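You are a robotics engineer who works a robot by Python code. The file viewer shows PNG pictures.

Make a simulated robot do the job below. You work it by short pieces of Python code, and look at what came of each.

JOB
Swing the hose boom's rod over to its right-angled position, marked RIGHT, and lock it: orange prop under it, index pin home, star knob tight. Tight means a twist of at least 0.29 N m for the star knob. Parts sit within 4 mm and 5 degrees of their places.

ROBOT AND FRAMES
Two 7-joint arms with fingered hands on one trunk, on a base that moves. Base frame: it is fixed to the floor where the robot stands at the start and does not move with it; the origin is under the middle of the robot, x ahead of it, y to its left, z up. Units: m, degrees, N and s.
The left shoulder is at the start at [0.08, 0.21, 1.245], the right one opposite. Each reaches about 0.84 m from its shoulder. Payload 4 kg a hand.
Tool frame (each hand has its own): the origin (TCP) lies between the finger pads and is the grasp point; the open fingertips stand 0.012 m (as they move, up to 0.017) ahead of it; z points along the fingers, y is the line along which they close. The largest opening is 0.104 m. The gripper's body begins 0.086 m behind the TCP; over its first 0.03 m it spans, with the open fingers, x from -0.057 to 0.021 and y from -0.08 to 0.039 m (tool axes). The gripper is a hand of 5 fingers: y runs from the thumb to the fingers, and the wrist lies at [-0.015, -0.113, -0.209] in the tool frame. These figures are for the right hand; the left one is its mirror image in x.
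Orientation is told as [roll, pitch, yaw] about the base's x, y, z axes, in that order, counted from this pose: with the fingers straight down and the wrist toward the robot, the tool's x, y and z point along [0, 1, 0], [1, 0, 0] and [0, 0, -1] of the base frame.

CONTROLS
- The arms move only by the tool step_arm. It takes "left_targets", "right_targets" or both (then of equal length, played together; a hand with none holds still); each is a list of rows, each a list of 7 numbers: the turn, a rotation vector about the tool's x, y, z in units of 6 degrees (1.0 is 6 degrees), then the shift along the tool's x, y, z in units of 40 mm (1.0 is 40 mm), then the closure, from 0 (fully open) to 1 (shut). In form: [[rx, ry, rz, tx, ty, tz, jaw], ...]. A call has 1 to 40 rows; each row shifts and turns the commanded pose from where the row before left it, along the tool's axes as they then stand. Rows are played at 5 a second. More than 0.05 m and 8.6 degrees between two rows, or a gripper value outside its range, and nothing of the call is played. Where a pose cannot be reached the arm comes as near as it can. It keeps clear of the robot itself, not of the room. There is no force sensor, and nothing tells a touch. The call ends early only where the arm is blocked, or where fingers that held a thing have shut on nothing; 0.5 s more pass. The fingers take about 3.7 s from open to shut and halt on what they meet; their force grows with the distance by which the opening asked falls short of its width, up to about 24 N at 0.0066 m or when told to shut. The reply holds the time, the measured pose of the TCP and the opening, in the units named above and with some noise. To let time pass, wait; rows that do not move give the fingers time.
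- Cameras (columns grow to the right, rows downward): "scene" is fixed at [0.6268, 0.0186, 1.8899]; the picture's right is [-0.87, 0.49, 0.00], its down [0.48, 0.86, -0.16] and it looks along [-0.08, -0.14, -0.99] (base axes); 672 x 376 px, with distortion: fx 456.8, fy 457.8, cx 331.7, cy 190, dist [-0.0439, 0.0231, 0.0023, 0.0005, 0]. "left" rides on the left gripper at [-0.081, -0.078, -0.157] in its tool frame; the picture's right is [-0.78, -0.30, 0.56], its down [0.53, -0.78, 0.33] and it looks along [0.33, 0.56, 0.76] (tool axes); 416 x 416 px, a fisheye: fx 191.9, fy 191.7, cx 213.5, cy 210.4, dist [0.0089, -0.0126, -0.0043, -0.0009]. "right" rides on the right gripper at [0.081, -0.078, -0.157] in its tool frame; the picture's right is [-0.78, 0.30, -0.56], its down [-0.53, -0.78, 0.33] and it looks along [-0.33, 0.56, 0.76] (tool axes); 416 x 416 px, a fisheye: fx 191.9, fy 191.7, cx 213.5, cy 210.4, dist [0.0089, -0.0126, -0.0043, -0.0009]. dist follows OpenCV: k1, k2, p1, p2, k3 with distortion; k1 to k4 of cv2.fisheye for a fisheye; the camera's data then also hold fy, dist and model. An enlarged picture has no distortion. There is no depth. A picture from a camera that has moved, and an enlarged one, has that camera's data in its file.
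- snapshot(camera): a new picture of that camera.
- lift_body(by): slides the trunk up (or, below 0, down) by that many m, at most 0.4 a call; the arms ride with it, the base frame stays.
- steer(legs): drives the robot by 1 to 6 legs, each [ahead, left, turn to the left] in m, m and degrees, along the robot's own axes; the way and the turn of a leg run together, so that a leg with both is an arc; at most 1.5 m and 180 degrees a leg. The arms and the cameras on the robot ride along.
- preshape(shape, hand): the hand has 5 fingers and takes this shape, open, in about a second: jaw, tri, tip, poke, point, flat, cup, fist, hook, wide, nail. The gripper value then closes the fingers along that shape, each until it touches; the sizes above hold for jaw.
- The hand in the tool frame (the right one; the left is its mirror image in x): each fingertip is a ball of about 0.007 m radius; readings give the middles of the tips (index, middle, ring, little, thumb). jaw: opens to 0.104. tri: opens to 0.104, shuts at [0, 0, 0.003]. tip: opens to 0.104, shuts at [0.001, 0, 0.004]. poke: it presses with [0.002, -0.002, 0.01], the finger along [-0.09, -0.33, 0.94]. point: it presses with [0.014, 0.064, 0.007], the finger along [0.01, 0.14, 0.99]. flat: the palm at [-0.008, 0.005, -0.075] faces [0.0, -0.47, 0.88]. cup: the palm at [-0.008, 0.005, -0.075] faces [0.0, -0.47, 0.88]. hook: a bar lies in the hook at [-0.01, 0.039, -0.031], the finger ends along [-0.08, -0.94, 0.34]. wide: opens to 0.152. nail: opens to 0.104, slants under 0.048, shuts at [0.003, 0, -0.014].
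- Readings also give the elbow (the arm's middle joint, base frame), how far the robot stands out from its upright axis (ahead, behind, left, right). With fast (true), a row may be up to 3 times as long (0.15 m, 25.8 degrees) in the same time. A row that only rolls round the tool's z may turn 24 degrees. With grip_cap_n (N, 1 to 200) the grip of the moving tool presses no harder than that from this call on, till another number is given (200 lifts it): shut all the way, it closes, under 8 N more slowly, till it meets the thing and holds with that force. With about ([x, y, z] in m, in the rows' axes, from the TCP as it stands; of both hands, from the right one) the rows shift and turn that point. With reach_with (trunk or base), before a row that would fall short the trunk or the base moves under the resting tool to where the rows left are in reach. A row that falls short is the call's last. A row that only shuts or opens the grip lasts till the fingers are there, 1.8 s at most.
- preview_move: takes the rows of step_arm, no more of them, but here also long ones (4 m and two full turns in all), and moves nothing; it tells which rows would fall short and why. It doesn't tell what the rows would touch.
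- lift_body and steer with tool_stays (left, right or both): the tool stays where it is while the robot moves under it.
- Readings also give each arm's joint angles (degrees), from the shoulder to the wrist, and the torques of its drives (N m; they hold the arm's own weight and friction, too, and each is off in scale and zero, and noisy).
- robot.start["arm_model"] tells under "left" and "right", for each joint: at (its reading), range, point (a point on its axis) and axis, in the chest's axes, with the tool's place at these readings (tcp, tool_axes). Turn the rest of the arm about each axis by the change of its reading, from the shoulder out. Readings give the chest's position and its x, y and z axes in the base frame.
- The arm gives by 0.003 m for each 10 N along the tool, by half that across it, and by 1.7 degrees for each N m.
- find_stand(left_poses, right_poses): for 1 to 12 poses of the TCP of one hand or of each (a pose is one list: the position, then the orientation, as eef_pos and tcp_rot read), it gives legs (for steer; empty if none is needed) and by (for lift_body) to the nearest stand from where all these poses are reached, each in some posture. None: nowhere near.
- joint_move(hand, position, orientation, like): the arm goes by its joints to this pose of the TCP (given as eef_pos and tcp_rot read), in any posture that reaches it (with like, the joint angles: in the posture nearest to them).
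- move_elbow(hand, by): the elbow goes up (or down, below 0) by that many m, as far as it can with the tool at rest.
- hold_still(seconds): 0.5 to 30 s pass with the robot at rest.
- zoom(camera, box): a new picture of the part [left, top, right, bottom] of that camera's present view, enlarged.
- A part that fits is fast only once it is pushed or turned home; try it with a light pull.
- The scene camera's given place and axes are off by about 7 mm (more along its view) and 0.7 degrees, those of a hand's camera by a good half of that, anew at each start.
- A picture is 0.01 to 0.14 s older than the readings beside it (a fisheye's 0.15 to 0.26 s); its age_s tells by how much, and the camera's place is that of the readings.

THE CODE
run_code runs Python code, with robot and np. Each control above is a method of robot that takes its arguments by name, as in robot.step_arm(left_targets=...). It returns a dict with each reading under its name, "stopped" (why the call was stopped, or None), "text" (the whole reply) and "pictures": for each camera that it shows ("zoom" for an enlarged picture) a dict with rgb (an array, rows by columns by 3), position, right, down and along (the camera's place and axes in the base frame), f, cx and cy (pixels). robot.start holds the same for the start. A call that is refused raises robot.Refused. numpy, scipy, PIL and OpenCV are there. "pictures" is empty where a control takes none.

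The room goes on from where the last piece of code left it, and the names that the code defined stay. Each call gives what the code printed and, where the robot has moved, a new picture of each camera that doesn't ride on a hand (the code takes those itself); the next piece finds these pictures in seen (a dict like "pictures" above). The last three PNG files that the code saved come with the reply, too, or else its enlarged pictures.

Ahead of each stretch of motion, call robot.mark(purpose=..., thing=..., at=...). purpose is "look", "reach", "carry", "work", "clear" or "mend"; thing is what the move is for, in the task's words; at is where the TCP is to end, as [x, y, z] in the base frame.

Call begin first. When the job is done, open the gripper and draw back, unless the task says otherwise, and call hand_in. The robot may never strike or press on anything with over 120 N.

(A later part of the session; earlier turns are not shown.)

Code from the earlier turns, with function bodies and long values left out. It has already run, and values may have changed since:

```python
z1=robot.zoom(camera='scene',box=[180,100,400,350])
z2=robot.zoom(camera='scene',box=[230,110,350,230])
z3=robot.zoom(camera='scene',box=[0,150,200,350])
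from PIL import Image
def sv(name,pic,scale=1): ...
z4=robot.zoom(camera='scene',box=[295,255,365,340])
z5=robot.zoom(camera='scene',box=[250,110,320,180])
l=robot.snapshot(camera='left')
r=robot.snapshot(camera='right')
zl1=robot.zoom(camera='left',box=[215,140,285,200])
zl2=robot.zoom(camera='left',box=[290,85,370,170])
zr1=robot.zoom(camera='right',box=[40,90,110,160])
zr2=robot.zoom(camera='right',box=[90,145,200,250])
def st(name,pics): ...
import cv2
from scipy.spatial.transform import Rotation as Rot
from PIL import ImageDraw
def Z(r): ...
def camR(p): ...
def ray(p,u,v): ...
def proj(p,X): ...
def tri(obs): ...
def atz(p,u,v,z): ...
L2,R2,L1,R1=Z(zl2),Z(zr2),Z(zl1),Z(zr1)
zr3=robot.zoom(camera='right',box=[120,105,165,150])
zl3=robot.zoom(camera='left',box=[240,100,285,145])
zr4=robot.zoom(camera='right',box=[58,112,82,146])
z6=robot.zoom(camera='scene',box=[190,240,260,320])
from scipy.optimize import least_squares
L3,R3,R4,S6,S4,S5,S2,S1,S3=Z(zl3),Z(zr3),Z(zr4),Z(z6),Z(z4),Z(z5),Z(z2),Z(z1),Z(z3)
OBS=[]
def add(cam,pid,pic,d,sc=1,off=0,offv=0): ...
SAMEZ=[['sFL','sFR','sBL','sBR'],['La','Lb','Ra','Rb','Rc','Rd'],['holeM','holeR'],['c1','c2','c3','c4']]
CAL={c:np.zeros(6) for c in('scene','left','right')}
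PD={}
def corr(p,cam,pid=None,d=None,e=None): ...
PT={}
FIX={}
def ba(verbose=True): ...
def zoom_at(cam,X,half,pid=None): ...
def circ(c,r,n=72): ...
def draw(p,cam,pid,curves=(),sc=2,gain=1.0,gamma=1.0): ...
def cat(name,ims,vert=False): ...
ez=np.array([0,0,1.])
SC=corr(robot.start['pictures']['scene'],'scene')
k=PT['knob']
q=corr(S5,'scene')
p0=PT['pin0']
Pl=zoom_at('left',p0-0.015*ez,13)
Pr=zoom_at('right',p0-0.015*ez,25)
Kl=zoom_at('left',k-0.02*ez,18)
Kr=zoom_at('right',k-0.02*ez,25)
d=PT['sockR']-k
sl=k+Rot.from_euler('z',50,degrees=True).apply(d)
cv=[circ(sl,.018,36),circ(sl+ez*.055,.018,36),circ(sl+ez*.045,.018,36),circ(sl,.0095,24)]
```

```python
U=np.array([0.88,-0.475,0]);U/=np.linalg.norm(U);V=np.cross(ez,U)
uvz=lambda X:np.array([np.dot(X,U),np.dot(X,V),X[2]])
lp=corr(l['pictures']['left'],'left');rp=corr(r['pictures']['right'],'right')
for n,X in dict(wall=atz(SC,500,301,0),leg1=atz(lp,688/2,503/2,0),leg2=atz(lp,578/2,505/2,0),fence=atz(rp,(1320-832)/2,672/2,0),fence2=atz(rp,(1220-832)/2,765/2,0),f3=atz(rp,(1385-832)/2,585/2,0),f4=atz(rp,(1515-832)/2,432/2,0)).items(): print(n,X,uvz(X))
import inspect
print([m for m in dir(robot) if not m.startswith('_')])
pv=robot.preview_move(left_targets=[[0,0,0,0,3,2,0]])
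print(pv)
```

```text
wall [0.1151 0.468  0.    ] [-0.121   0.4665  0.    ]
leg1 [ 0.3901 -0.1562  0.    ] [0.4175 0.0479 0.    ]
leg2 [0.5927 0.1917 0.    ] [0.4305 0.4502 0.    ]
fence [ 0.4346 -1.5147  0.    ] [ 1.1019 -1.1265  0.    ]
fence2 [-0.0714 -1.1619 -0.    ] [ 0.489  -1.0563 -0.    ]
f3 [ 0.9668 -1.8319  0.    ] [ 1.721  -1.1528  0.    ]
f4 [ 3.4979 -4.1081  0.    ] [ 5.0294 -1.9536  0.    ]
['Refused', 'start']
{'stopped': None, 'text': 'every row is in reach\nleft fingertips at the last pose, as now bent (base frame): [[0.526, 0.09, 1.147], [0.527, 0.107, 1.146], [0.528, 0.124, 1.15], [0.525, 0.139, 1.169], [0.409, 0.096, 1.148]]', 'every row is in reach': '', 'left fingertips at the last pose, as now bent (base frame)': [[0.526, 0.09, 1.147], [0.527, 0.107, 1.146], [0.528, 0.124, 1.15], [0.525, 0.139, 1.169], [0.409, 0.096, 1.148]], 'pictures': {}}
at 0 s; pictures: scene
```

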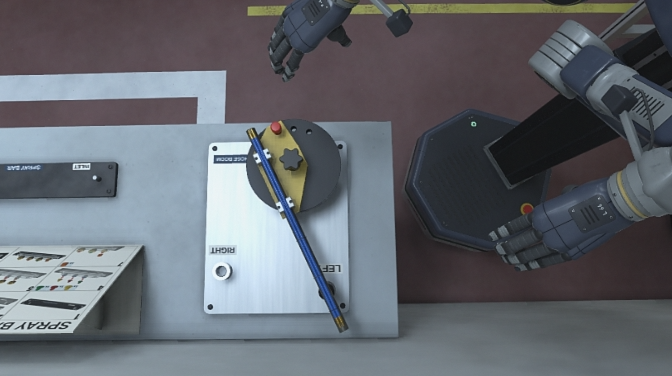

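```python
R0=np.array([[0,1,0],[1,0,0],[0,0,-1.]]).T
def Rof(rpy): return Rot.from_euler('xyz',rpy,degrees=True).as_matrix()@R0
def rpyof(R): return Rot.from_matrix(R@R0.T).as_euler('xyz',degrees=True)
ST=robot.start
def show(r,hands=('left','right')):
    global ST
    ST=r
    print('t',r['t'],'stopped',r['stopped'],'base',r['robot x, y, heading'],'chest',r['chest position'])
    for h in hands:
        print(h,r[h+'_eef_pos'],r[h+'_tcp_rot'],'w',r[h+'_width'],r[h+'_shape'],'elbow',r[h+'_elbow'],'v=%.3f'%np.dot(r[h+'_elbow'],V))
        print('   q',r[h+'_joint angles'],'tau',r[h+'_joint torques']); print('   tips',r[h+'_fingertips'])
robot.mark(purpose='reach',thing='star knob',at=[0.601,-0.206,0.992])
show(robot.steer(legs=[[0.079,-0.072,-24]]))
```

```text
t 2.1 stopped None base [0.0631, -0.0852, -24.0] chest [0.0637, -0.0887, 1.2449]
left [0.4198, -0.1438, 1.2303] [0.4, 0.2, -24.0] w 0.1038 jaw elbow [0.1729, -0.2188, 1.2202] v=-0.110
   q [-73.5, 88.7, 31.0, 119.5, -91.7, -115.3, -40.4] tau [-0.44, 9.39, -3.22, -2.16, 0.42, 0.57, 0.02]
   tips [[-0.0063, 0.0588, 0.0031], [0.0118, 0.0585, 0.0044], [0.028, 0.0604, -0.0006], [0.0429, 0.057, -0.0196], [-0.0004, -0.0592, 0.0027]]
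right [0.3865, -0.5595, 1.1585] [0.2, 0.2, -24.1] w 0.1039 jaw elbow [0.1308, -0.5638, 1.1075] v=-0.434
   q [45.8, 66.1, -31.2, 104.9, 47.0, -115.4, 18.0] tau [-0.84, 13.24, 3.15, 2.36, -0.18, 0.69, -0.01]
   tips [[0.0062, 0.0577, 0.0035], [-0.0109, 0.0587, 0.0042], [-0.0283, 0.0588, -0.0005], [-0.0433, 0.0571, -0.0191], [-0.0002, -0.0586, 0.0017]]
at 2 s; pictures: scene
```

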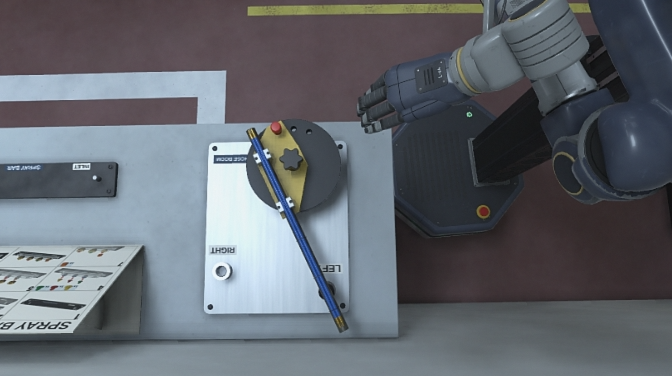

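```python
from scipy.ndimage import map_coordinates, gaussian_filter
BASE={}
def snap(cam):
    BASE[cam]=robot.snapshot(camera=cam)['pictures'][cam]; return BASE[cam]
BASE['scene']=robot.start['pictures']['scene']
def zoom_at(cam,X,half=None,size=0.03):
    base=BASE[cam]; q=corr(base,cam); X=np.array(X)
    d=X-q['position']; dist=np.linalg.norm(d); ang=np.degrees(np.arccos(d@q['along']/dist))
    if ang>68: return None
    u,v=proj(q,X)[0]; H,W=base['rgb'].shape[:2]
    if half is None: half=max(10,size/dist*base['f'])
    b=[max(0,u-half),max(0,v-half),min(W,u+half),min(H,v+half)]
    return Z(robot.zoom(camera=cam,box=[int(round(x)) for x in b]))
def rect(q,X,half=0.016,n=160):
    g=(np.arange(n)-(n-1)/2)*2*half/n
    a,b=np.meshgrid(g,g); P=np.array(X)+a.reshape(-1,1)*(-V)+b.reshape(-1,1)*(-U)
    uv=proj(q,P); m=uv.reshape(n,n,2).astype(np.float32)
    im=cv2.remap(np.asarray(q['rgb']).astype(np.uint8),m[...,0],m[...,1],cv2.INTER_CUBIC)
    back=lambda i,j: np.array(X)+(i-(n-1)/2)*2*half/n*(-V)+(j-(n-1)/2)*2*half/n*(-U)
    return im,back
def fitcirc(im,rpx,search,sign=0):
    g=gaussian_filter(np.log(im.astype(float).mean(2)+15),1.2); gy,gx=np.gradient(g); n=im.shape[0]
    a=np.linspace(0,2*np.pi,60,endpoint=False);ca,sa=np.cos(a),np.sin(a)
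    def sc(cx,cy,r):
        xs=cx[...,None]+r*ca;ys=cy[...,None]+r*sa
        d=map_coordinates(gx,[ys,xs],order=1)*ca+map_coordinates(gy,[ys,xs],order=1)*sa
        d=np.abs(d) if sign==0 else np.maximum(d*sign,0)
        return np.sqrt(d).mean(-1)
    best=(-1,)
    c=(n-1)/2;X,Y=np.meshgrid(np.arange(-search,search+1,1.)+c,np.arange(-search,search+1,1.)+c)
    s=sc(X,Y,rpx);i=np.unravel_index(s.argmax(),s.shape);x0,y0=X[i],Y[i]
    X,Y=np.meshgrid(np.arange(-2,2.1,.2)+x0,np.arange(-2,2.1,.2)+y0)
    for r in rpx+np.arange(-1.5,1.6,.25):
        s=sc(X,Y,r);i=np.unravel_index(s.argmax(),s.shape)
        if s[i]>best[0]:best=(s[i],X[i],Y[i],r)
    return best[1:]
def fitcorner(im,sx,sy,search):
    g=gaussian_filter(np.log(im.astype(float).mean(2)+15),1.0); gy,gx=np.gradient(g); n=im.shape[0];c=(n-1)/2
    t=np.arange(4,40,1.)
    def sc(X,Y):
        a=map_coordinates(gy,[Y[...,None]+0*t,X[...,None]+sx*t],order=1)*sy
        b=map_coordinates(gx,[Y[...,None]+sy*t,X[...,None]+0*t],order=1)*sx
        return np.sqrt(np.maximum(a,0)).mean(-1)*np.sqrt(np.maximum(b,0)).mean(-1)
    X,Y=np.meshgrid(np.arange(-search,search+1,1.)+c,np.arange(-search,search+1,1.)+c)
    s=sc(X,Y);i=np.unravel_index(s.argmax(),s.shape)
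    X,Y=np.meshgrid(np.arange(-2,2.1,.2)+X[i],np.arange(-2,2.1,.2)+Y[i]);s=sc(X,Y);i=np.unravel_index(s.argmax(),s.shape)
    return X[i],Y[i],3
PT['sockL']=sl
LM={'c1':('c',.003,1),'c2':('c',.003,1),'c3':('c',.003,1),'c4':('c',.003,1),'holeM':('c',.0068,0),'holeR':('c',.0068,0),'sockR':('c',.0185,0),'sockL':('c',.0185,0),
    'Ra':('k',1,-1),'Rb':('k',-1,-1),'Rc':('k',-1,1),'Rd':('k',1,1),'La':('k',1,-1),'Lb':('k',-1,-1)}
CAND={}
def detect(cam,pid,names,fn='a.png',search=0.005):
    if cam!='scene': snap(cam)
    ims=[]
    for n in names:
        p=zoom_at(cam,PT[n],size=0.03)
        if p is None: continue
        q=corr(p,cam); t=LM[n]; half=0.026 if n.startswith('sock') else 0.016; N=200; s=2*half/N
        im,back=rect(q,PT[n],half,N)
        x,y,rr=fitcirc(im,t[1]/s,int(search/s),t[2]) if t[0]=='c' else fitcorner(im,t[1],t[2],int(search/s))
        CAND[(pid,n)]=(cam,p,q,back,x,y)
        I=Image.fromarray((255*(im/255.)**0.7).astype(np.uint8));d=ImageDraw.Draw(I)
        for a in np.linspace(0,6.283,16,endpoint=False): d.point([x+rr*np.cos(a),y+rr*np.sin(a)],fill=(0,255,0))
        d.line([x-3,y,x+3,y],fill=(255,0,0));d.line([x,y-3,x,y+3],fill=(255,0,0)); d.text((2,2),pid+' '+n,fill=(255,255,0)); ims.append(I)
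        print(pid,n,((back(x,y)-PT[n])*1000)[:2].round(1),'r',round(rr*s*1000,2),end=' | ')
    print()
    W=7;o=Image.new('RGB',(200*min(W,len(ims)),200*((len(ims)+W-1)//W)))
    for i,I in enumerate(ims):o.paste(I,(200*(i%W),200*(i//W)))
    o.save(fn)
def accept(pid,names,man={}):
    for n in list(names)+list(man):
        cam,p,q,back,x,y=CAND[(pid,n)]
        if n in man: x,y=man[n]
        u,v=proj(q,back(x,y))[0]; OBS.append((cam,pid,p,n,u,v))
detect('left','l1',list(LM),'a.png');detect('right','r1',list(LM),'b.png')
cat('c.png',[draw(BASE['left'],'left',None),draw(BASE['right'],'right',None)])
```

```text
l1 c1 [ 0.7 -4.7] r 3.24 | l1 c2 [ 0.7 -4.8] r 3.24 | l1 c3 [ 1.3 -5.1] r 3.24 | code9:8: RuntimeWarning: invalid value encountered in arccos
  d=X-q['position']; dist=np.linalg.norm(d); ang=np.degrees(np.arccos(d@q['along']/dist))
l1 c4 [ 1.4 -4.8] r 3.24 | l1 holeM [ 1.  -4.5] r 6.6 | l1 holeR [ 1.  -4.7] r 6.56 | l1 sockR [-1.6 -1.3] r 18.43 | l1 sockL [-3.   3.3] r 18.11 | l1 Ra [ 2.3 -4.3] r 0.48 | l1 Rb [ 2.6 -3.1] r 0.48 | l1 Rc [ 4.8 -1.8] r 0.48 | l1 Rd [3.3 2.3] r 0.48 | l1 La [-1.7 -4.3] r 0.48 | l1 Lb [ 2.2 -4.1] r 0.48 | 
r1 c1 [-1.8 -5. ] r 3.24 | r1 c2 [-1.7 -5.1] r 3.2 | r1 holeM [-1.7 -4.9] r 6.56 | r1 holeR [-1.6 -5.1] r 6.56 | r1 sockR [-1.6 -5.3] r 18.76 | r1 Ra [-1.9 -5. ] r 0.48 | r1 Rb [-2.1 -4.8] r 0.48 | r1 Rc [-1.4 -5.2] r 0.48 | r1 Rd [-1.6 -5.1] r 0.48 |
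at 2 s; pictures: a.png, b.png, c.png
```

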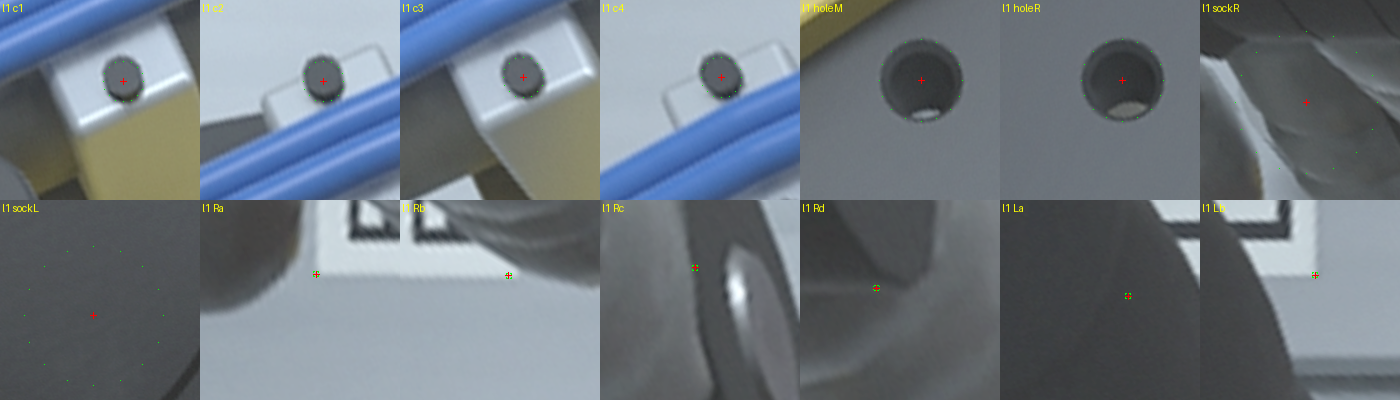

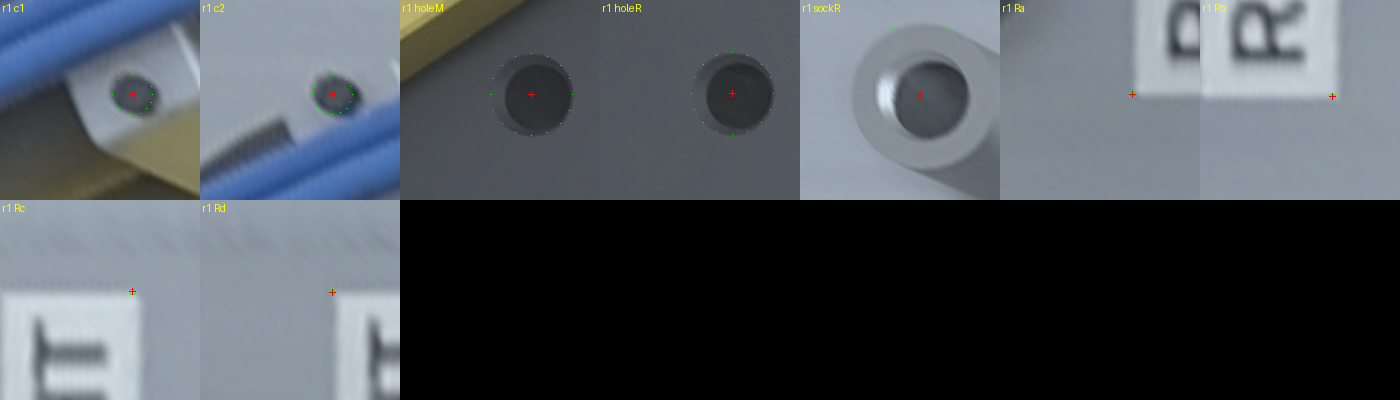

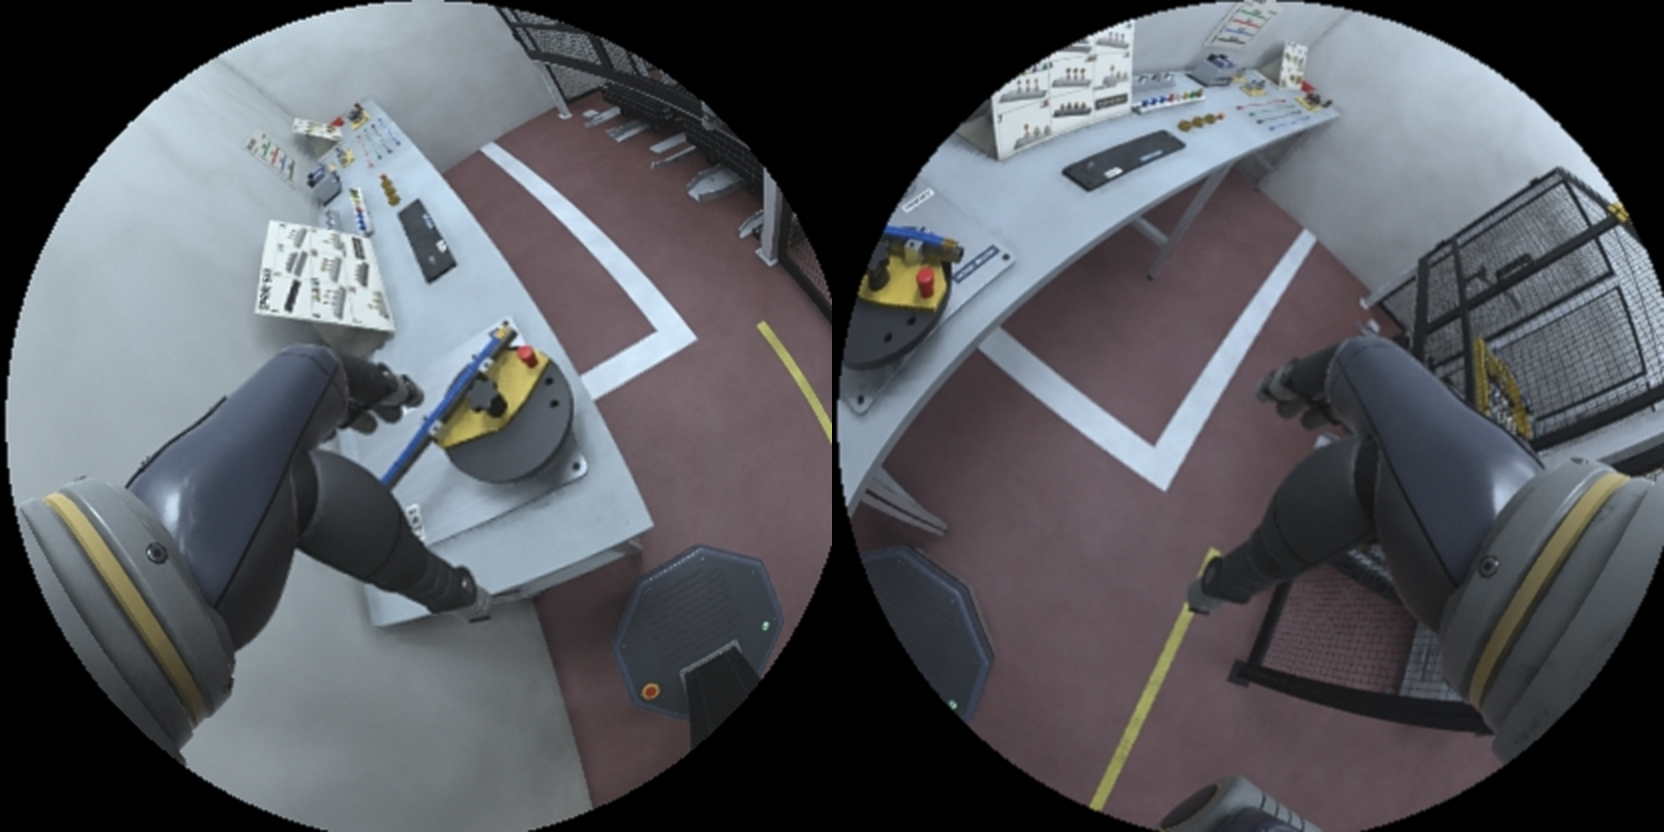

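```python
accept('l1',['holeM','holeR','Ra','Lb'],man={'c1':(122,76),'c2':(122.5,76),'c3':(121.5,73),'c4':(120,73)})
accept('r1',['c1','c2','holeM','holeR','sockR'],man={'Ra':(135,97),'Rb':(138,97),'Rc':(138,94),'Rd':(135,94)})
G=np.zeros(3)
def pre(p,g):
    Rz=Rot.from_rotvec([0,0,g[2]]).as_matrix();q=dict(p)
    q['position']=Rz@p['position']+[g[0],g[1],0]
    for k_ in('right','down','along'): q[k_]=Rz@p[k_]
    return q
_corr=corr
def corr(p,cam,pid=None,d=None,e=None,g=None):
    if cam=='scene' or pid in('l0','r0'): p=pre(p,G if g is None else g)
    return _corr(p,cam,pid,d,e)
def ba(verbose=True):
    names=sorted({o[3] for o in OBS}); pids=sorted({o[1] for o in OBS if o[0]!='scene'})
    names=[n for n in names if len({o[1] for o in OBS if o[3]==n})>1 or n in FIX]
    for n in names:
        if n not in PT: PT[n]=FIX[n][0] if n in FIX else tri([(o[2],o[4],o[5]) for o in OBS if o[3]==n])[0]
    cams=['scene','left','right']
    x0=np.concatenate([CAL[c] for c in cams]+[PD.get(p,np.zeros(6)) for p in pids]+[PT[n] for n in names]+[G])
    def unp(x):
        return ({c:x[6*i:6*i+6] for i,c in enumerate(cams)},{p:x[18+6*i:24+6*i] for i,p in enumerate(pids)},{n:x[18+6*len(pids)+3*i:21+6*len(pids)+3*i] for i,n in enumerate(names)})
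    ob=[o for o in OBS if o[3] in names]
    groups={}
    for o in ob: groups.setdefault(id(o[2]),[]).append(o)
    ob=[o for g in groups.values() for o in g]
    def f(x):
        C,D,P=unp(x); r=[]
        for g in groups.values():
            cam,pid,pic=g[0][:3]
            q=corr(pic,cam,pid,d=C[cam],e=D.get(pid,np.zeros(6)),g=x[-3:])
            r+=list((proj(q,np.array([P[o[3]] for o in g]))-np.array([o[4:6] for o in g])).ravel()/0.8)
        r+=list(C['scene'][:3]/np.radians(0.6))+list(C['scene'][3:]/[.006,.006,.01])
        for c in('left','right'): r+=list(C[c][:3]/np.radians(0.35))+list(C[c][3:]/[.0035,.0035,.005])
        for p in pids: r+=list(D[p][:3]/np.radians(0.07))+list(D[p][3:]/.0005)
        r+=list(x[-3:]/[.003,.003,np.radians(.3)])
        for s in SAMEZ:
            s=[n for n in s if n in P]
            if len(s)>1:
                zz=np.array([P[n][2] for n in s]); r+=list((zz-zz.mean())/.0002)
        for n,(X,s) in FIX.items():
            if n in P: r+=list((P[n]-X)/s)
        return np.array(r)
    s=least_squares(f,x0,x_scale=0.001,loss='soft_l1',f_scale=2,max_nfev=25)
    C,D,P=unp(s.x); CAL.update(C);PD.update(D);PT.update(P);G[:]=s.x[-3:]
    cov=np.linalg.inv(s.jac.T@s.jac); sd=unp(np.sqrt(np.diag(cov)))
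    if verbose:
        for c in cams: print(c,np.degrees(C[c][:3]),C[c][3:]*1000,'sd',(sd[0][c][3:]*1000).round(1))
        print('G',G[:2]*1000,np.degrees(G[2]))
        for n in names: print(n,P[n],'sd',(sd[2][n]*1000).round(1))
        rr=s.fun[:2*len(ob)].reshape(-1,2)*0.8
        print('rms',np.sqrt((rr**2).mean()),[(o[1],o[3],e.round(1)) for o,e in zip(ob,rr) if np.abs(e).max()>1.6])
        print({p:(np.degrees(D[p][:3]).round(2).tolist(),(D[p][3:]*1000).round(1).tolist()) for p in pids})
ba()
CMD={h:(np.array(ST[h+'_eef_pos']),Rof(ST[h+'_tcp_rot'])) for h in('left','right')}
JAW={'left':0.,'right':0.}
def rows_for(h,poses):
    p,R=CMD[h];out=[]
    for (p2,R2,j) in poses:
        out.append([float(x) for x in list(np.degrees(Rot.from_matrix(R.T@R2).as_rotvec())/6)+list(R.T@(p2-p)/0.04)+[j]]);p,R=p2,R2
    return out
def path(h,p2,rpy2=None,jaw=None,n=10,via=None,start=None,ease=True):
    p,R,j=(*CMD[h],JAW[h]) if start is None else start
    R2=R if rpy2 is None else (Rof(rpy2) if np.ndim(rpy2)==1 else rpy2); j2=j if jaw is None else jaw
    rv=Rot.from_matrix(R.T@R2).as_rotvec(); out=[]
    ctl=[p]+[np.array(v,float) for v in (via or [])]+[np.array(p2,float)]
    for i in range(1,n+1):
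        s=i/n
        if ease: s=s*s*(3-2*s)
        c=list(ctl)
        while len(c)>1: c=[a+(b-a)*s for a,b in zip(c[:-1],c[1:])]
        out.append((c[0],R@Rot.from_rotvec(rv*s).as_matrix(),j+(j2-j)*min(1,1.2*i/n)))
    return out
def go(left=None,right=None,preview=False,quiet=False,**kw):
    a={}
    if left is not None:a['left_targets']=rows_for('left',left)
    if right is not None:a['right_targets']=rows_for('right',right)
    if preview: print(robot.preview_move(**a)['text']);return
    r=robot.step_arm(**a,**kw)
    hs=[]
    for h,P in(('left',left),('right',right)):
        if P is not None: CMD[h]=P[-1][:2];JAW[h]=P[-1][2];hs.append(h)
    global ST; ST=r
    if not quiet or r['stopped']:
        show(r,hs)
        for h in hs: print('   err',h,((np.array(r[h+'_eef_pos'])-CMD[h][0])*1000).round(1),(np.array(r[h+'_tcp_rot'])-rpyof(CMD[h][1])).round(2))
    if r['stopped']: print(r['text'])
    return r
k=PT['knob']
PL=path('left',[0.66,0.02,1.08],[0,0,-3.3],0.5,16)
PR=path('right',k+[0,0,0.06],[0,0,2],0.45,16,via=[k+[-0.02,-0.04,0.13]])
go(PL,PR,preview=True)
go(right=path('right',k-0.004*ez,[0,0,2],n=2)+[(k-0.004*ez,Rof([0,0,y]),0) for y in(30,60,80,90,95,100,105,110)],preview=True)
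```

```text
scene [-0.3695 -0.2677 -0.2192] [-3.8573 -2.3428 11.3234] sd [4.2 3.9 6.9]
left [-0.0064 -0.0081 -0.1993] [-5.7222  3.1321  2.9599] sd [3.2 2.8 3.2]
right [0.3488 0.4072 0.0739] [3.621  3.625  0.3337] sd [2.9 2.9 3.7]
G [ 0.1709 -1.8714] -0.10467042920867863
La [0.6212 0.0397 0.8701] sd [5.  4.8 6.7]
Lb [0.6108 0.0203 0.8701] sd [4.9 4.7 6.7]
Ra [ 0.8059 -0.1085  0.8702] sd [6.7 4.  6.7]
Rb [ 0.7959 -0.1281  0.87  ] sd [6.6 3.9 6.7]
Rc [ 0.8503 -0.1572  0.8701] sd [7.2 3.9 6.7]
Rd [ 0.8607 -0.138   0.8702] sd [7.3 4.  6.7]
c1 [ 0.6377 -0.247   0.9773] sd [4.9 3.1 5.6]
c2 [ 0.6637 -0.2485  0.9773] sd [5.1 3.2 5.6]
c3 [ 0.6442 -0.1368  0.9773] sd [4.9 3.5 5.6]
c4 [ 0.6703 -0.1384  0.9773] sd [5.2 3.6 5.6]
holeM [ 0.5655 -0.2787  0.9373] sd [4.3 3.  5.9]
holeR [ 0.54   -0.2565  0.9373] sd [4.1 3.  5.9]
knob [ 0.6026 -0.2095  0.9942] sd [4.5 3.2 5.4]
pin0 [ 0.5976 -0.2873  0.9793] sd [4.5 3.1 5.6]
sBL [0.6554 0.0984 0.8724] sd [5.4 5.4 6.7]
sBR [ 0.9071 -0.0377  0.8723] sd [7.9 4.7 6.7]
sFL [ 0.4884 -0.2105  0.8723] sd [3.9 3.1 6.7]
sFR [ 0.7401 -0.3464  0.8723] sd [6.1 3.6 6.7]
sockR [ 0.846  -0.0912  0.895 ] sd [7.1 4.2 6.5]
rms 0.2991625575467957 []
{'l0': ([0.01, -0.05, 0.01], [-0.2, -0.1, 0.1]), 'l1': ([-0.01, 0.05, -0.01], [0.1, 0.2, -0.1]), 'r0': ([-0.0, 0.0, -0.03], [0.0, 0.3, -0.0]), 'r1': ([0.01, 0.01, 0.03], [0.0, -0.2, 0.0])}
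every row is in reach
left fingertips at the last pose, as now bent (base frame): [[0.717, 0.013, 1.076], [0.719, 0.03, 1.075], [0.721, 0.047, 1.079], [0.719, 0.062, 1.098], [0.601, 0.026, 1.077]]
right fingertips at the last pose, as now bent (base frame): [[0.659, -0.199, 1.052], [0.66, -0.216, 1.051], [0.661, -0.233, 1.055], [0.66, -0.248, 1.074], [0.542, -0.209, 1.053]]
right hand would fall short: row 10 (row 10: the arm would meet the other arm; short by 0.001 m and 6.0 degrees; no clear posture reaches the last pose from here; it does with the base 0.1 m ahead and 0.0 to the left; it does with the tool turned by [5.0, -14.0, 0.0] degrees about the base axes; with reach_with the robot looks for a place from which the rows are in reach)
right fingertips at the last pose, as now bent (base frame): [[0.576, -0.155, 0.988], [0.591, -0.148, 0.987], [0.607, -0.142, 0.991], [0.622, -0.139, 1.01], [0.621, -0.262, 0.989]]
at 2 s; pictures: scene
```

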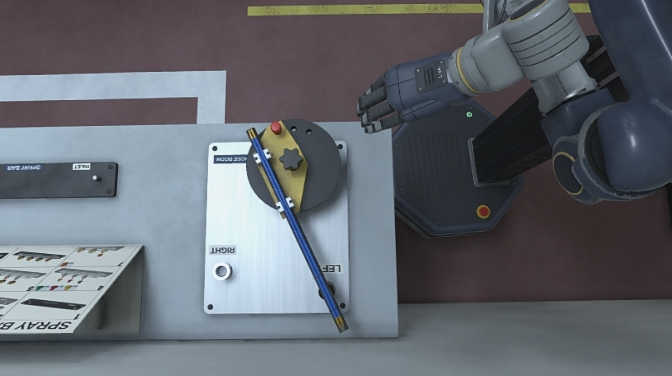

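```python
robot.mark(purpose='reach',thing='star knob',at=[float(x) for x in k-0.004*ez])
robot.preshape(shape='tri',hand='right'); show(robot.preshape(shape='tri',hand='left'))
PL=path('left',[0.66,0.015,1.08],[0,0,-3.3],0.5,16)
PR=path('right',k+[0,0,0.06],[0,0,2],0.45,16,via=[k+[-0.02,-0.04,0.13]])
r_=go(PL,PR)
snap('left');snap('right')
cat('c.png',[draw(BASE['left'],'left',None),draw(BASE['right'],'right',None)])
```

```text
t 3.9 stopped None base [0.0631, -0.0852, -24.0] chest [0.0647, -0.0893, 1.2445]
left [0.4194, -0.1411, 1.2298] [0.3, 0.1, -24.0] w 0.1022 tri elbow [0.1729, -0.2188, 1.2202] v=-0.110
   q [-73.5, 88.7, 31.0, 119.6, -91.7, -115.3, -40.4] tau [-0.55, 8.75, -2.76, -2.56, 0.52, 0.62, 0.03]
   tips [[-0.0083, 0.058, 0.0028], [0.0083, 0.0595, 0.0034], [0.0255, -0.0077, -0.051], [0.0373, -0.0105, -0.0561], [-0.0004, -0.0592, 0.0027]]
right [0.3857, -0.5588, 1.158] [0.1, 0.1, -24.1] w 0.1024 tri elbow [0.1308, -0.5638, 1.1075] v=-0.434
   q [45.8, 66.1, -31.2, 105.0, 47.0, -115.4, 18.1] tau [-0.27, 12.74, 3.28, 2.03, -0.24, 0.79, -0.06]
   tips [[0.0078, 0.0579, 0.0031], [-0.0092, 0.0582, 0.0042], [-0.0244, -0.0069, -0.0545], [-0.0362, -0.0081, -0.0622], [-0.0002, -0.0597, 0.0016]]
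t 8.2 stopped None base [0.0631, -0.0852, -24.0] chest [0.0648, -0.0869, 1.2445]
left [0.6606, 0.0169, 1.0784] [-0.5, 0.2, -3.3] w 0.0522 tri elbow [0.3605, -0.1946, 1.2424] v=-0.000
   q [-34.2, 89.5, 80.0, 106.3, -63.1, -76.8, -52.2] tau [-0.9, 10.32, -5.32, 0.12, 0.64, 0.42, 0.03]
   tips [[-0.0073, 0.0325, 0.0034], [0.0088, 0.0325, 0.0039], [0.025, -0.0069, -0.0545], [0.0371, -0.0082, -0.0612], [-0.0002, -0.0334, 0.0028]]
right [0.6015, -0.2077, 1.0534] [-0.1, 0.0, 2.0] w 0.0572 tri elbow [0.305, -0.4471, 1.1763] v=-0.249
   q [0.7, 77.8, -69.9, 77.3, 46.7, -79.8, 44.4] tau [-0.45, 15.03, 4.8, 2.41, -0.61, 0.51, -0.05]
   tips [[0.008, 0.0364, 0.0048], [-0.008, 0.0349, 0.0042], [-0.0244, -0.0069, -0.0545], [-0.0362, -0.0081, -0.0622], [0.0001, -0.0372, 0.0032]]
   err left [ 0.6  1.9 -1.6] [-0.5  0.2  0. ]
   err right [-1.1  1.8 -0.8] [-0.1  0.  -0. ]
at 8 s; pictures: scene, c.png
```

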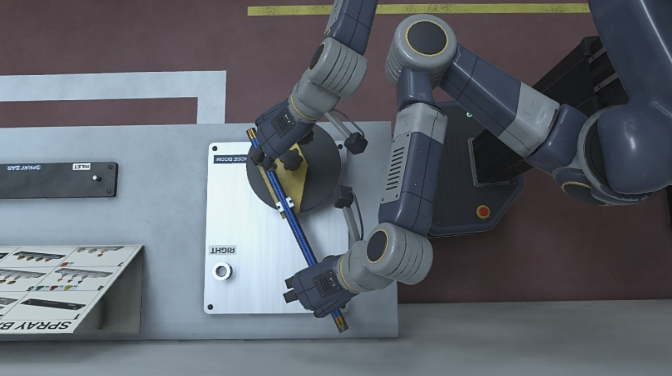

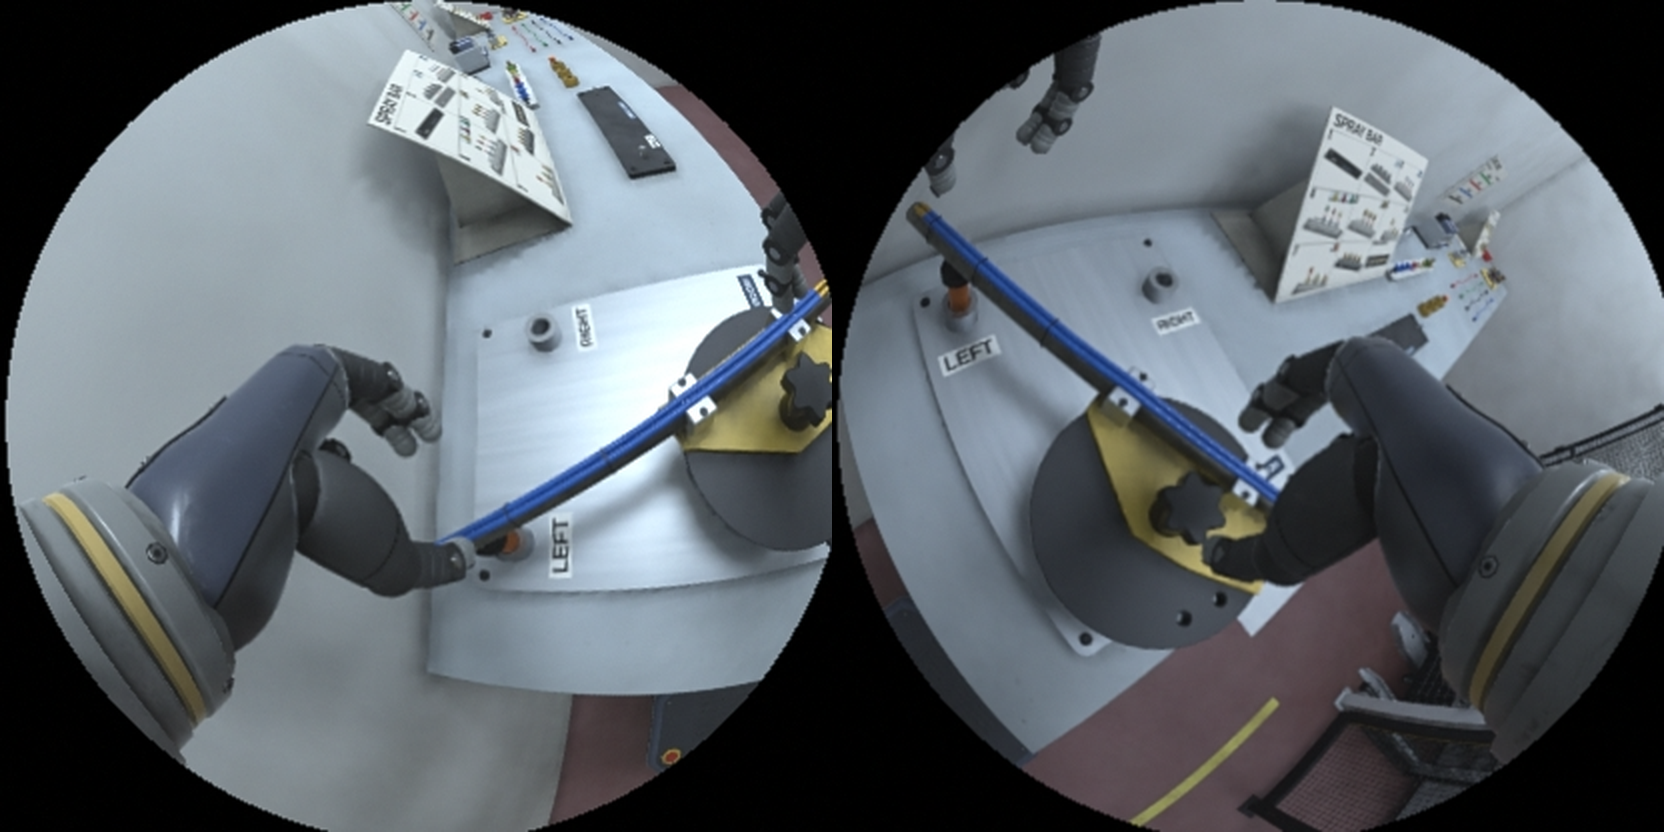

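```python
for i in range(3):
    s_=robot.snapshot(camera='right');print({k_:v for k_,v in s_.items() if k_ not in('pictures',)},s_['pictures']['right']['position'],s_['pictures']['right']['along'])
PT['sockL']=PT['knob']+Rot.from_euler('z',50,degrees=True).apply(PT['sockR']-PT['knob'])
PT['Lc']=PT['Lb']+(PT['Ra']-PT['Rd'])*-1;PT['Ld']=PT['La']+(PT['Rd']-PT['Ra'])
LM['Lc']=('k',-1,1);LM['Ld']=('k',1,1);SAMEZ[1]+=['Lc','Ld'];SAMEZ.append(['sockL','sockR'])
detect('left','l2',list(LM),'a.png');detect('right','r2',list(LM),'b.png')
```

```text
{'stopped': None, 'text': 'taken', 'taken': ''} [ 0.5198 -0.1271  1.2107] [ 0.5675 -0.3172 -0.7599]
{'stopped': None, 'text': 'taken', 'taken': ''} [ 0.5198 -0.1271  1.2107] [ 0.5675 -0.3172 -0.7599]
{'stopped': None, 'text': 'taken', 'taken': ''} [ 0.5198 -0.1271  1.2107] [ 0.5675 -0.3172 -0.7599]
l2 c1 [-2.7  1.5] r 3.24 | l2 c2 [-0.   5.3] r 2.88 | l2 c3 [-3.2  2.2] r 3.24 | l2 c4 [-3.5  2.7] r 3.24 | l2 holeM [7.2 2.1] r 6.56 | l2 holeR [7.2 2.1] r 6.56 | l2 sockR [-2.4  3.2] r 18.89 | l2 sockL [-4.1  3. ] r 18.89 | l2 Ra [ 1.2 -6.7] r 0.48 | l2 Rb [ 4.  -0.6] r 0.48 | l2 Rc [-2.2  2.5] r 0.48 | l2 Rd [-2.   2.8] r 0.48 | l2 La [ 3.7 -1.4] r 0.48 | l2 Lb [-4.   2.6] r 0.48 | l2 Lc [-3.6  2.6] r 0.48 | l2 Ld [-3.5  2.7] r 0.48 | 
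r2 c1 [-3.6  2.9] r 3.24 | r2 c2 [-3.7  2.9] r 3.24 | r2 c3 [-3.7  2.5] r 3.24 | r2 c4 [-3.9  2.6] r 3.24 | r2 holeM [-3.1  2.2] r 6.64 | r2 holeR [-3.2  2.3] r 6.64 | r2 sockR [-3.2  2.2] r 18.89 | r2 sockL [-3.3  1.6] r 18.89 | r2 Ra [-2.9  2.2] r 0.48 | r2 Rb [-3.3  2.5] r 0.48 | r2 Rc [-3.  2.] r 0.48 | r2 Rd [-2.8  2.1] r 0.48 | r2 La [-3.1  1.8] r 0.48 | r2 Lb [-3.2  1.8] r 0.48 | r2 Lc [-3.1  1.8] r 0.48 | r2 Ld [-3.2  1.6] r 0.48 |
at 8 s; pictures: a.png, b.png
```

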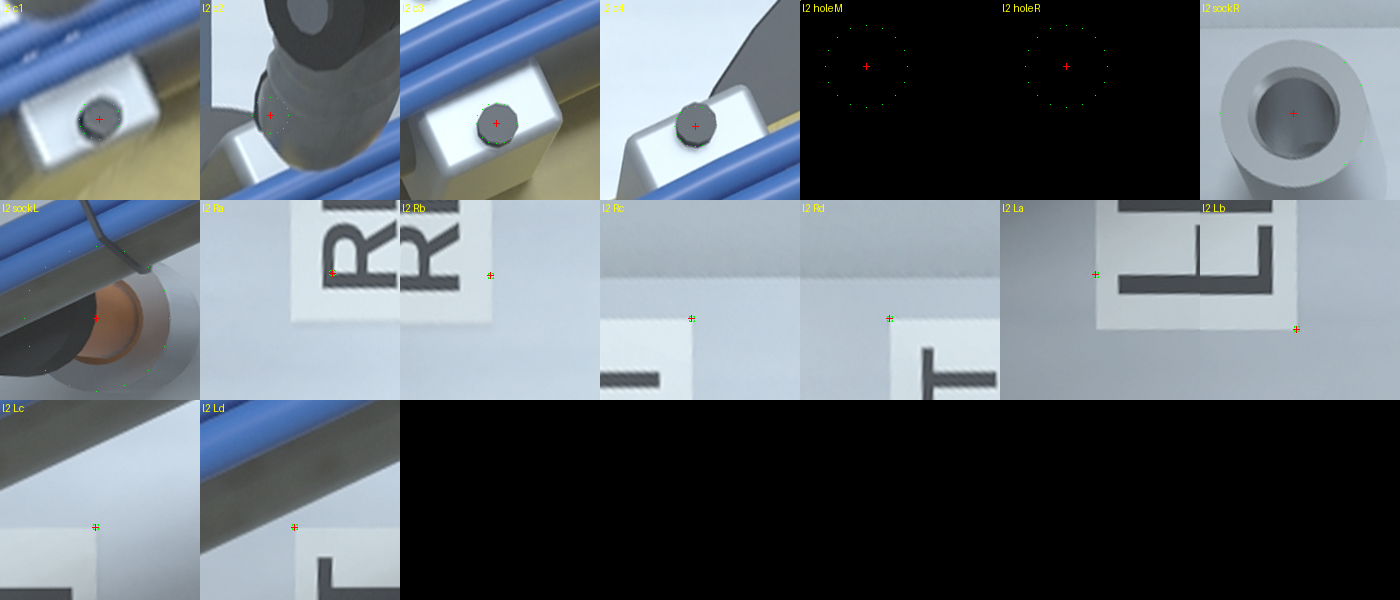

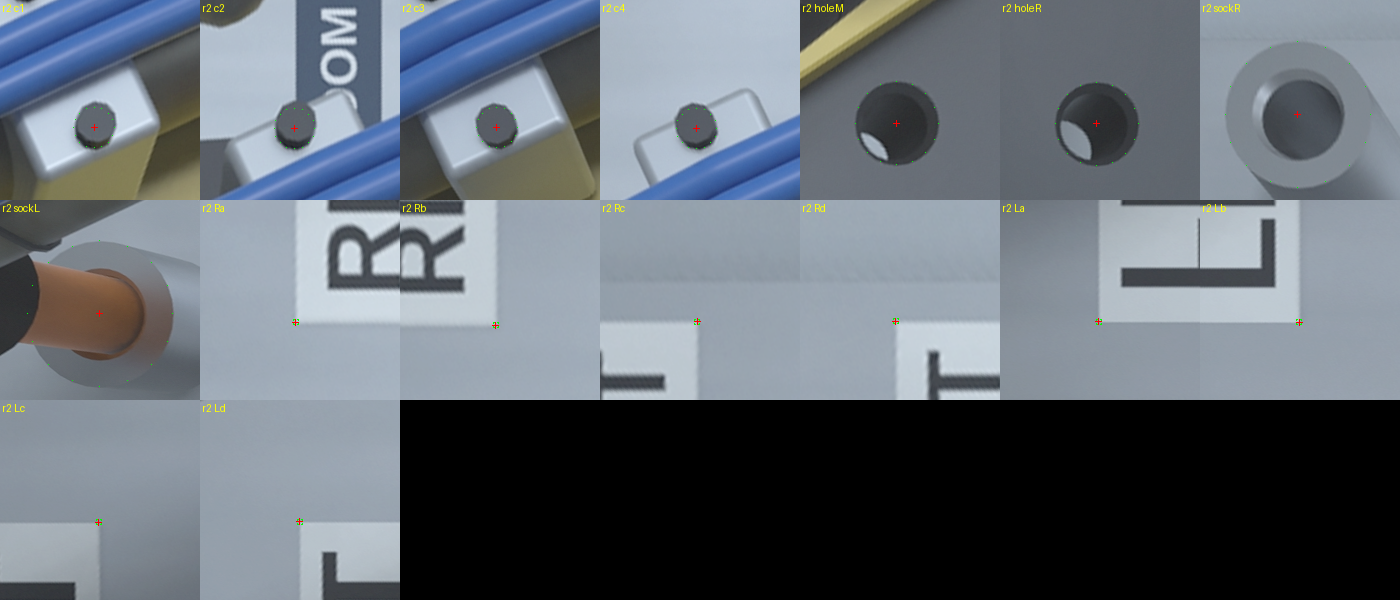

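```python
accept('l2',['sockR','sockL','Rc','Rd','Lb','Lc','Ld'],man={'c3':(98,122.5),'c4':(97,123),'c1':(101.5,117),'Ra':(91.5,121),'Rb':(91,121),'La':(96,129)})
accept('r2',['holeM','holeR','sockR','sockL','Ra','Rb','Rc','Rd','La','Lb','Lc','Ld'],man={'c1':(96,122),'c2':(96,120),'c3':(95.5,123),'c4':(95,122.5)})
ba()
def tips(h,st=None):
    st=st or ST
    return np.array(st[h+'_eef_pos'])+np.array(st[h+'_fingertips'])@Rof(st[h+'_tcp_rot']).T
def sph(c,r,p,n=24):
    d=c-p['position'];d/=np.linalg.norm(d);a=np.cross(d,[.3,.5,.8]);a/=np.linalg.norm(a);b=np.cross(d,a)
    t=np.linspace(0,2*np.pi,n,endpoint=False);return np.vstack([c+r*(np.outer(np.cos(t),a)+np.outer(np.sin(t),b)),c])
ims=[]
for cam,pid,h in[('right','r2','right'),('left','l2','left'),('right','r2','left'),('left','l2','right')]:
    T=tips(h)[[0,1,4]];p=zoom_at(cam,T.mean(0) if cam==h else T[0],size=0.042 if cam==h else 0.025)
    if p is not None: ims.append(draw(p,cam,pid,[sph(t,.007,p) for t in T],gamma=.7))
cat('a.png',ims[:2]);cat('b.png',ims[2:])
ims=[]
for h in('right','left'):
    T=tips(h)[[0,1,4]];p=zoom_at('scene',T.mean(0),size=0.06);ims.append(draw(p,'scene','s',[sph(t,.007,p) for t in T],gamma=.7))
cat('c.png',ims,True)
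```

```text
scene [-0.2856 -0.1865 -0.4323] [-0.4349 -6.5979 15.4112] sd [3.4 3.5 3.8]
left [-0.1337 -0.023  -0.322 ] [-1.4196  5.0499 -0.8795] sd [2.5 2.3 2.9]
right [ 0.4691  0.2291 -0.0935] [ 4.8695  8.7291 -2.4121] sd [2.6 2.3 3. ]
G [-1.7781 -0.8351] -0.03772968713619254
La [0.6114 0.0382 0.8738] sd [2.5 2.2 3.5]
Lb [0.6011 0.0188 0.8738] sd [2.4 2.2 3.5]
Lc [ 0.6556 -0.0103  0.8738] sd [2.6 2.3 3.5]
Ld [0.6659 0.009  0.8738] sd [2.6 2.3 3.5]
Ra [ 0.7954 -0.1079  0.8739] sd [3.  2.6 3.5]
Rb [ 0.7855 -0.1272  0.8737] sd [3.  2.6 3.5]
Rc [ 0.8396 -0.1562  0.8738] sd [3.2 2.8 3.5]
Rd [ 0.8499 -0.1369  0.8739] sd [3.2 2.8 3.5]
c1 [ 0.6292 -0.2464  0.9802] sd [2.7 2.5 3.4]
c2 [ 0.6552 -0.2478  0.9802] sd [2.7 2.5 3.4]
c3 [ 0.6352 -0.1368  0.9802] sd [2.6 2.4 3.4]
c4 [ 0.661  -0.1383  0.9802] sd [2.6 2.4 3.4]
holeM [ 0.5576 -0.2781  0.9404] sd [2.6 2.4 3.5]
holeR [ 0.5321 -0.2562  0.9404] sd [2.5 2.4 3.5]
knob [ 0.5943 -0.2093  0.9967] sd [2.5 2.4 3.5]
pin0 [ 0.5896 -0.2866  0.982 ] sd [2.7 2.5 3.5]
sBL [0.6449 0.0969 0.8763] sd [2.5 2.3 3.6]
sBR [ 0.8953 -0.0371  0.8762] sd [3.3 2.8 3.6]
sFL [ 0.4806 -0.2107  0.8762] sd [2.5 2.3 3.6]
sFR [ 0.7311 -0.3443  0.8762] sd [3.1 2.9 3.6]
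sockL [0.658  0.0514 0.8985] sd [2.5 2.3 3.5]
sockR [ 0.8351 -0.0905  0.8984] sd [3.1 2.7 3.5]
rms 0.33104001299627417 []
{'l0': ([0.03, -0.05, -0.02], [-0.2, -0.2, -0.1]), 'l1': ([-0.05, 0.02, -0.06], [0.0, 0.3, -0.4]), 'l2': ([0.01, 0.03, 0.07], [0.1, -0.0, 0.6]), 'r0': ([-0.02, 0.02, -0.01], [-0.2, 0.2, 0.1]), 'r1': ([-0.0, 0.0, 0.01], [-0.1, -0.3, -0.0]), 'r2': ([0.04, -0.02, 0.0], [0.5, 0.2, -0.1])}
at 8 s; pictures: a.png, b.png, c.png
```

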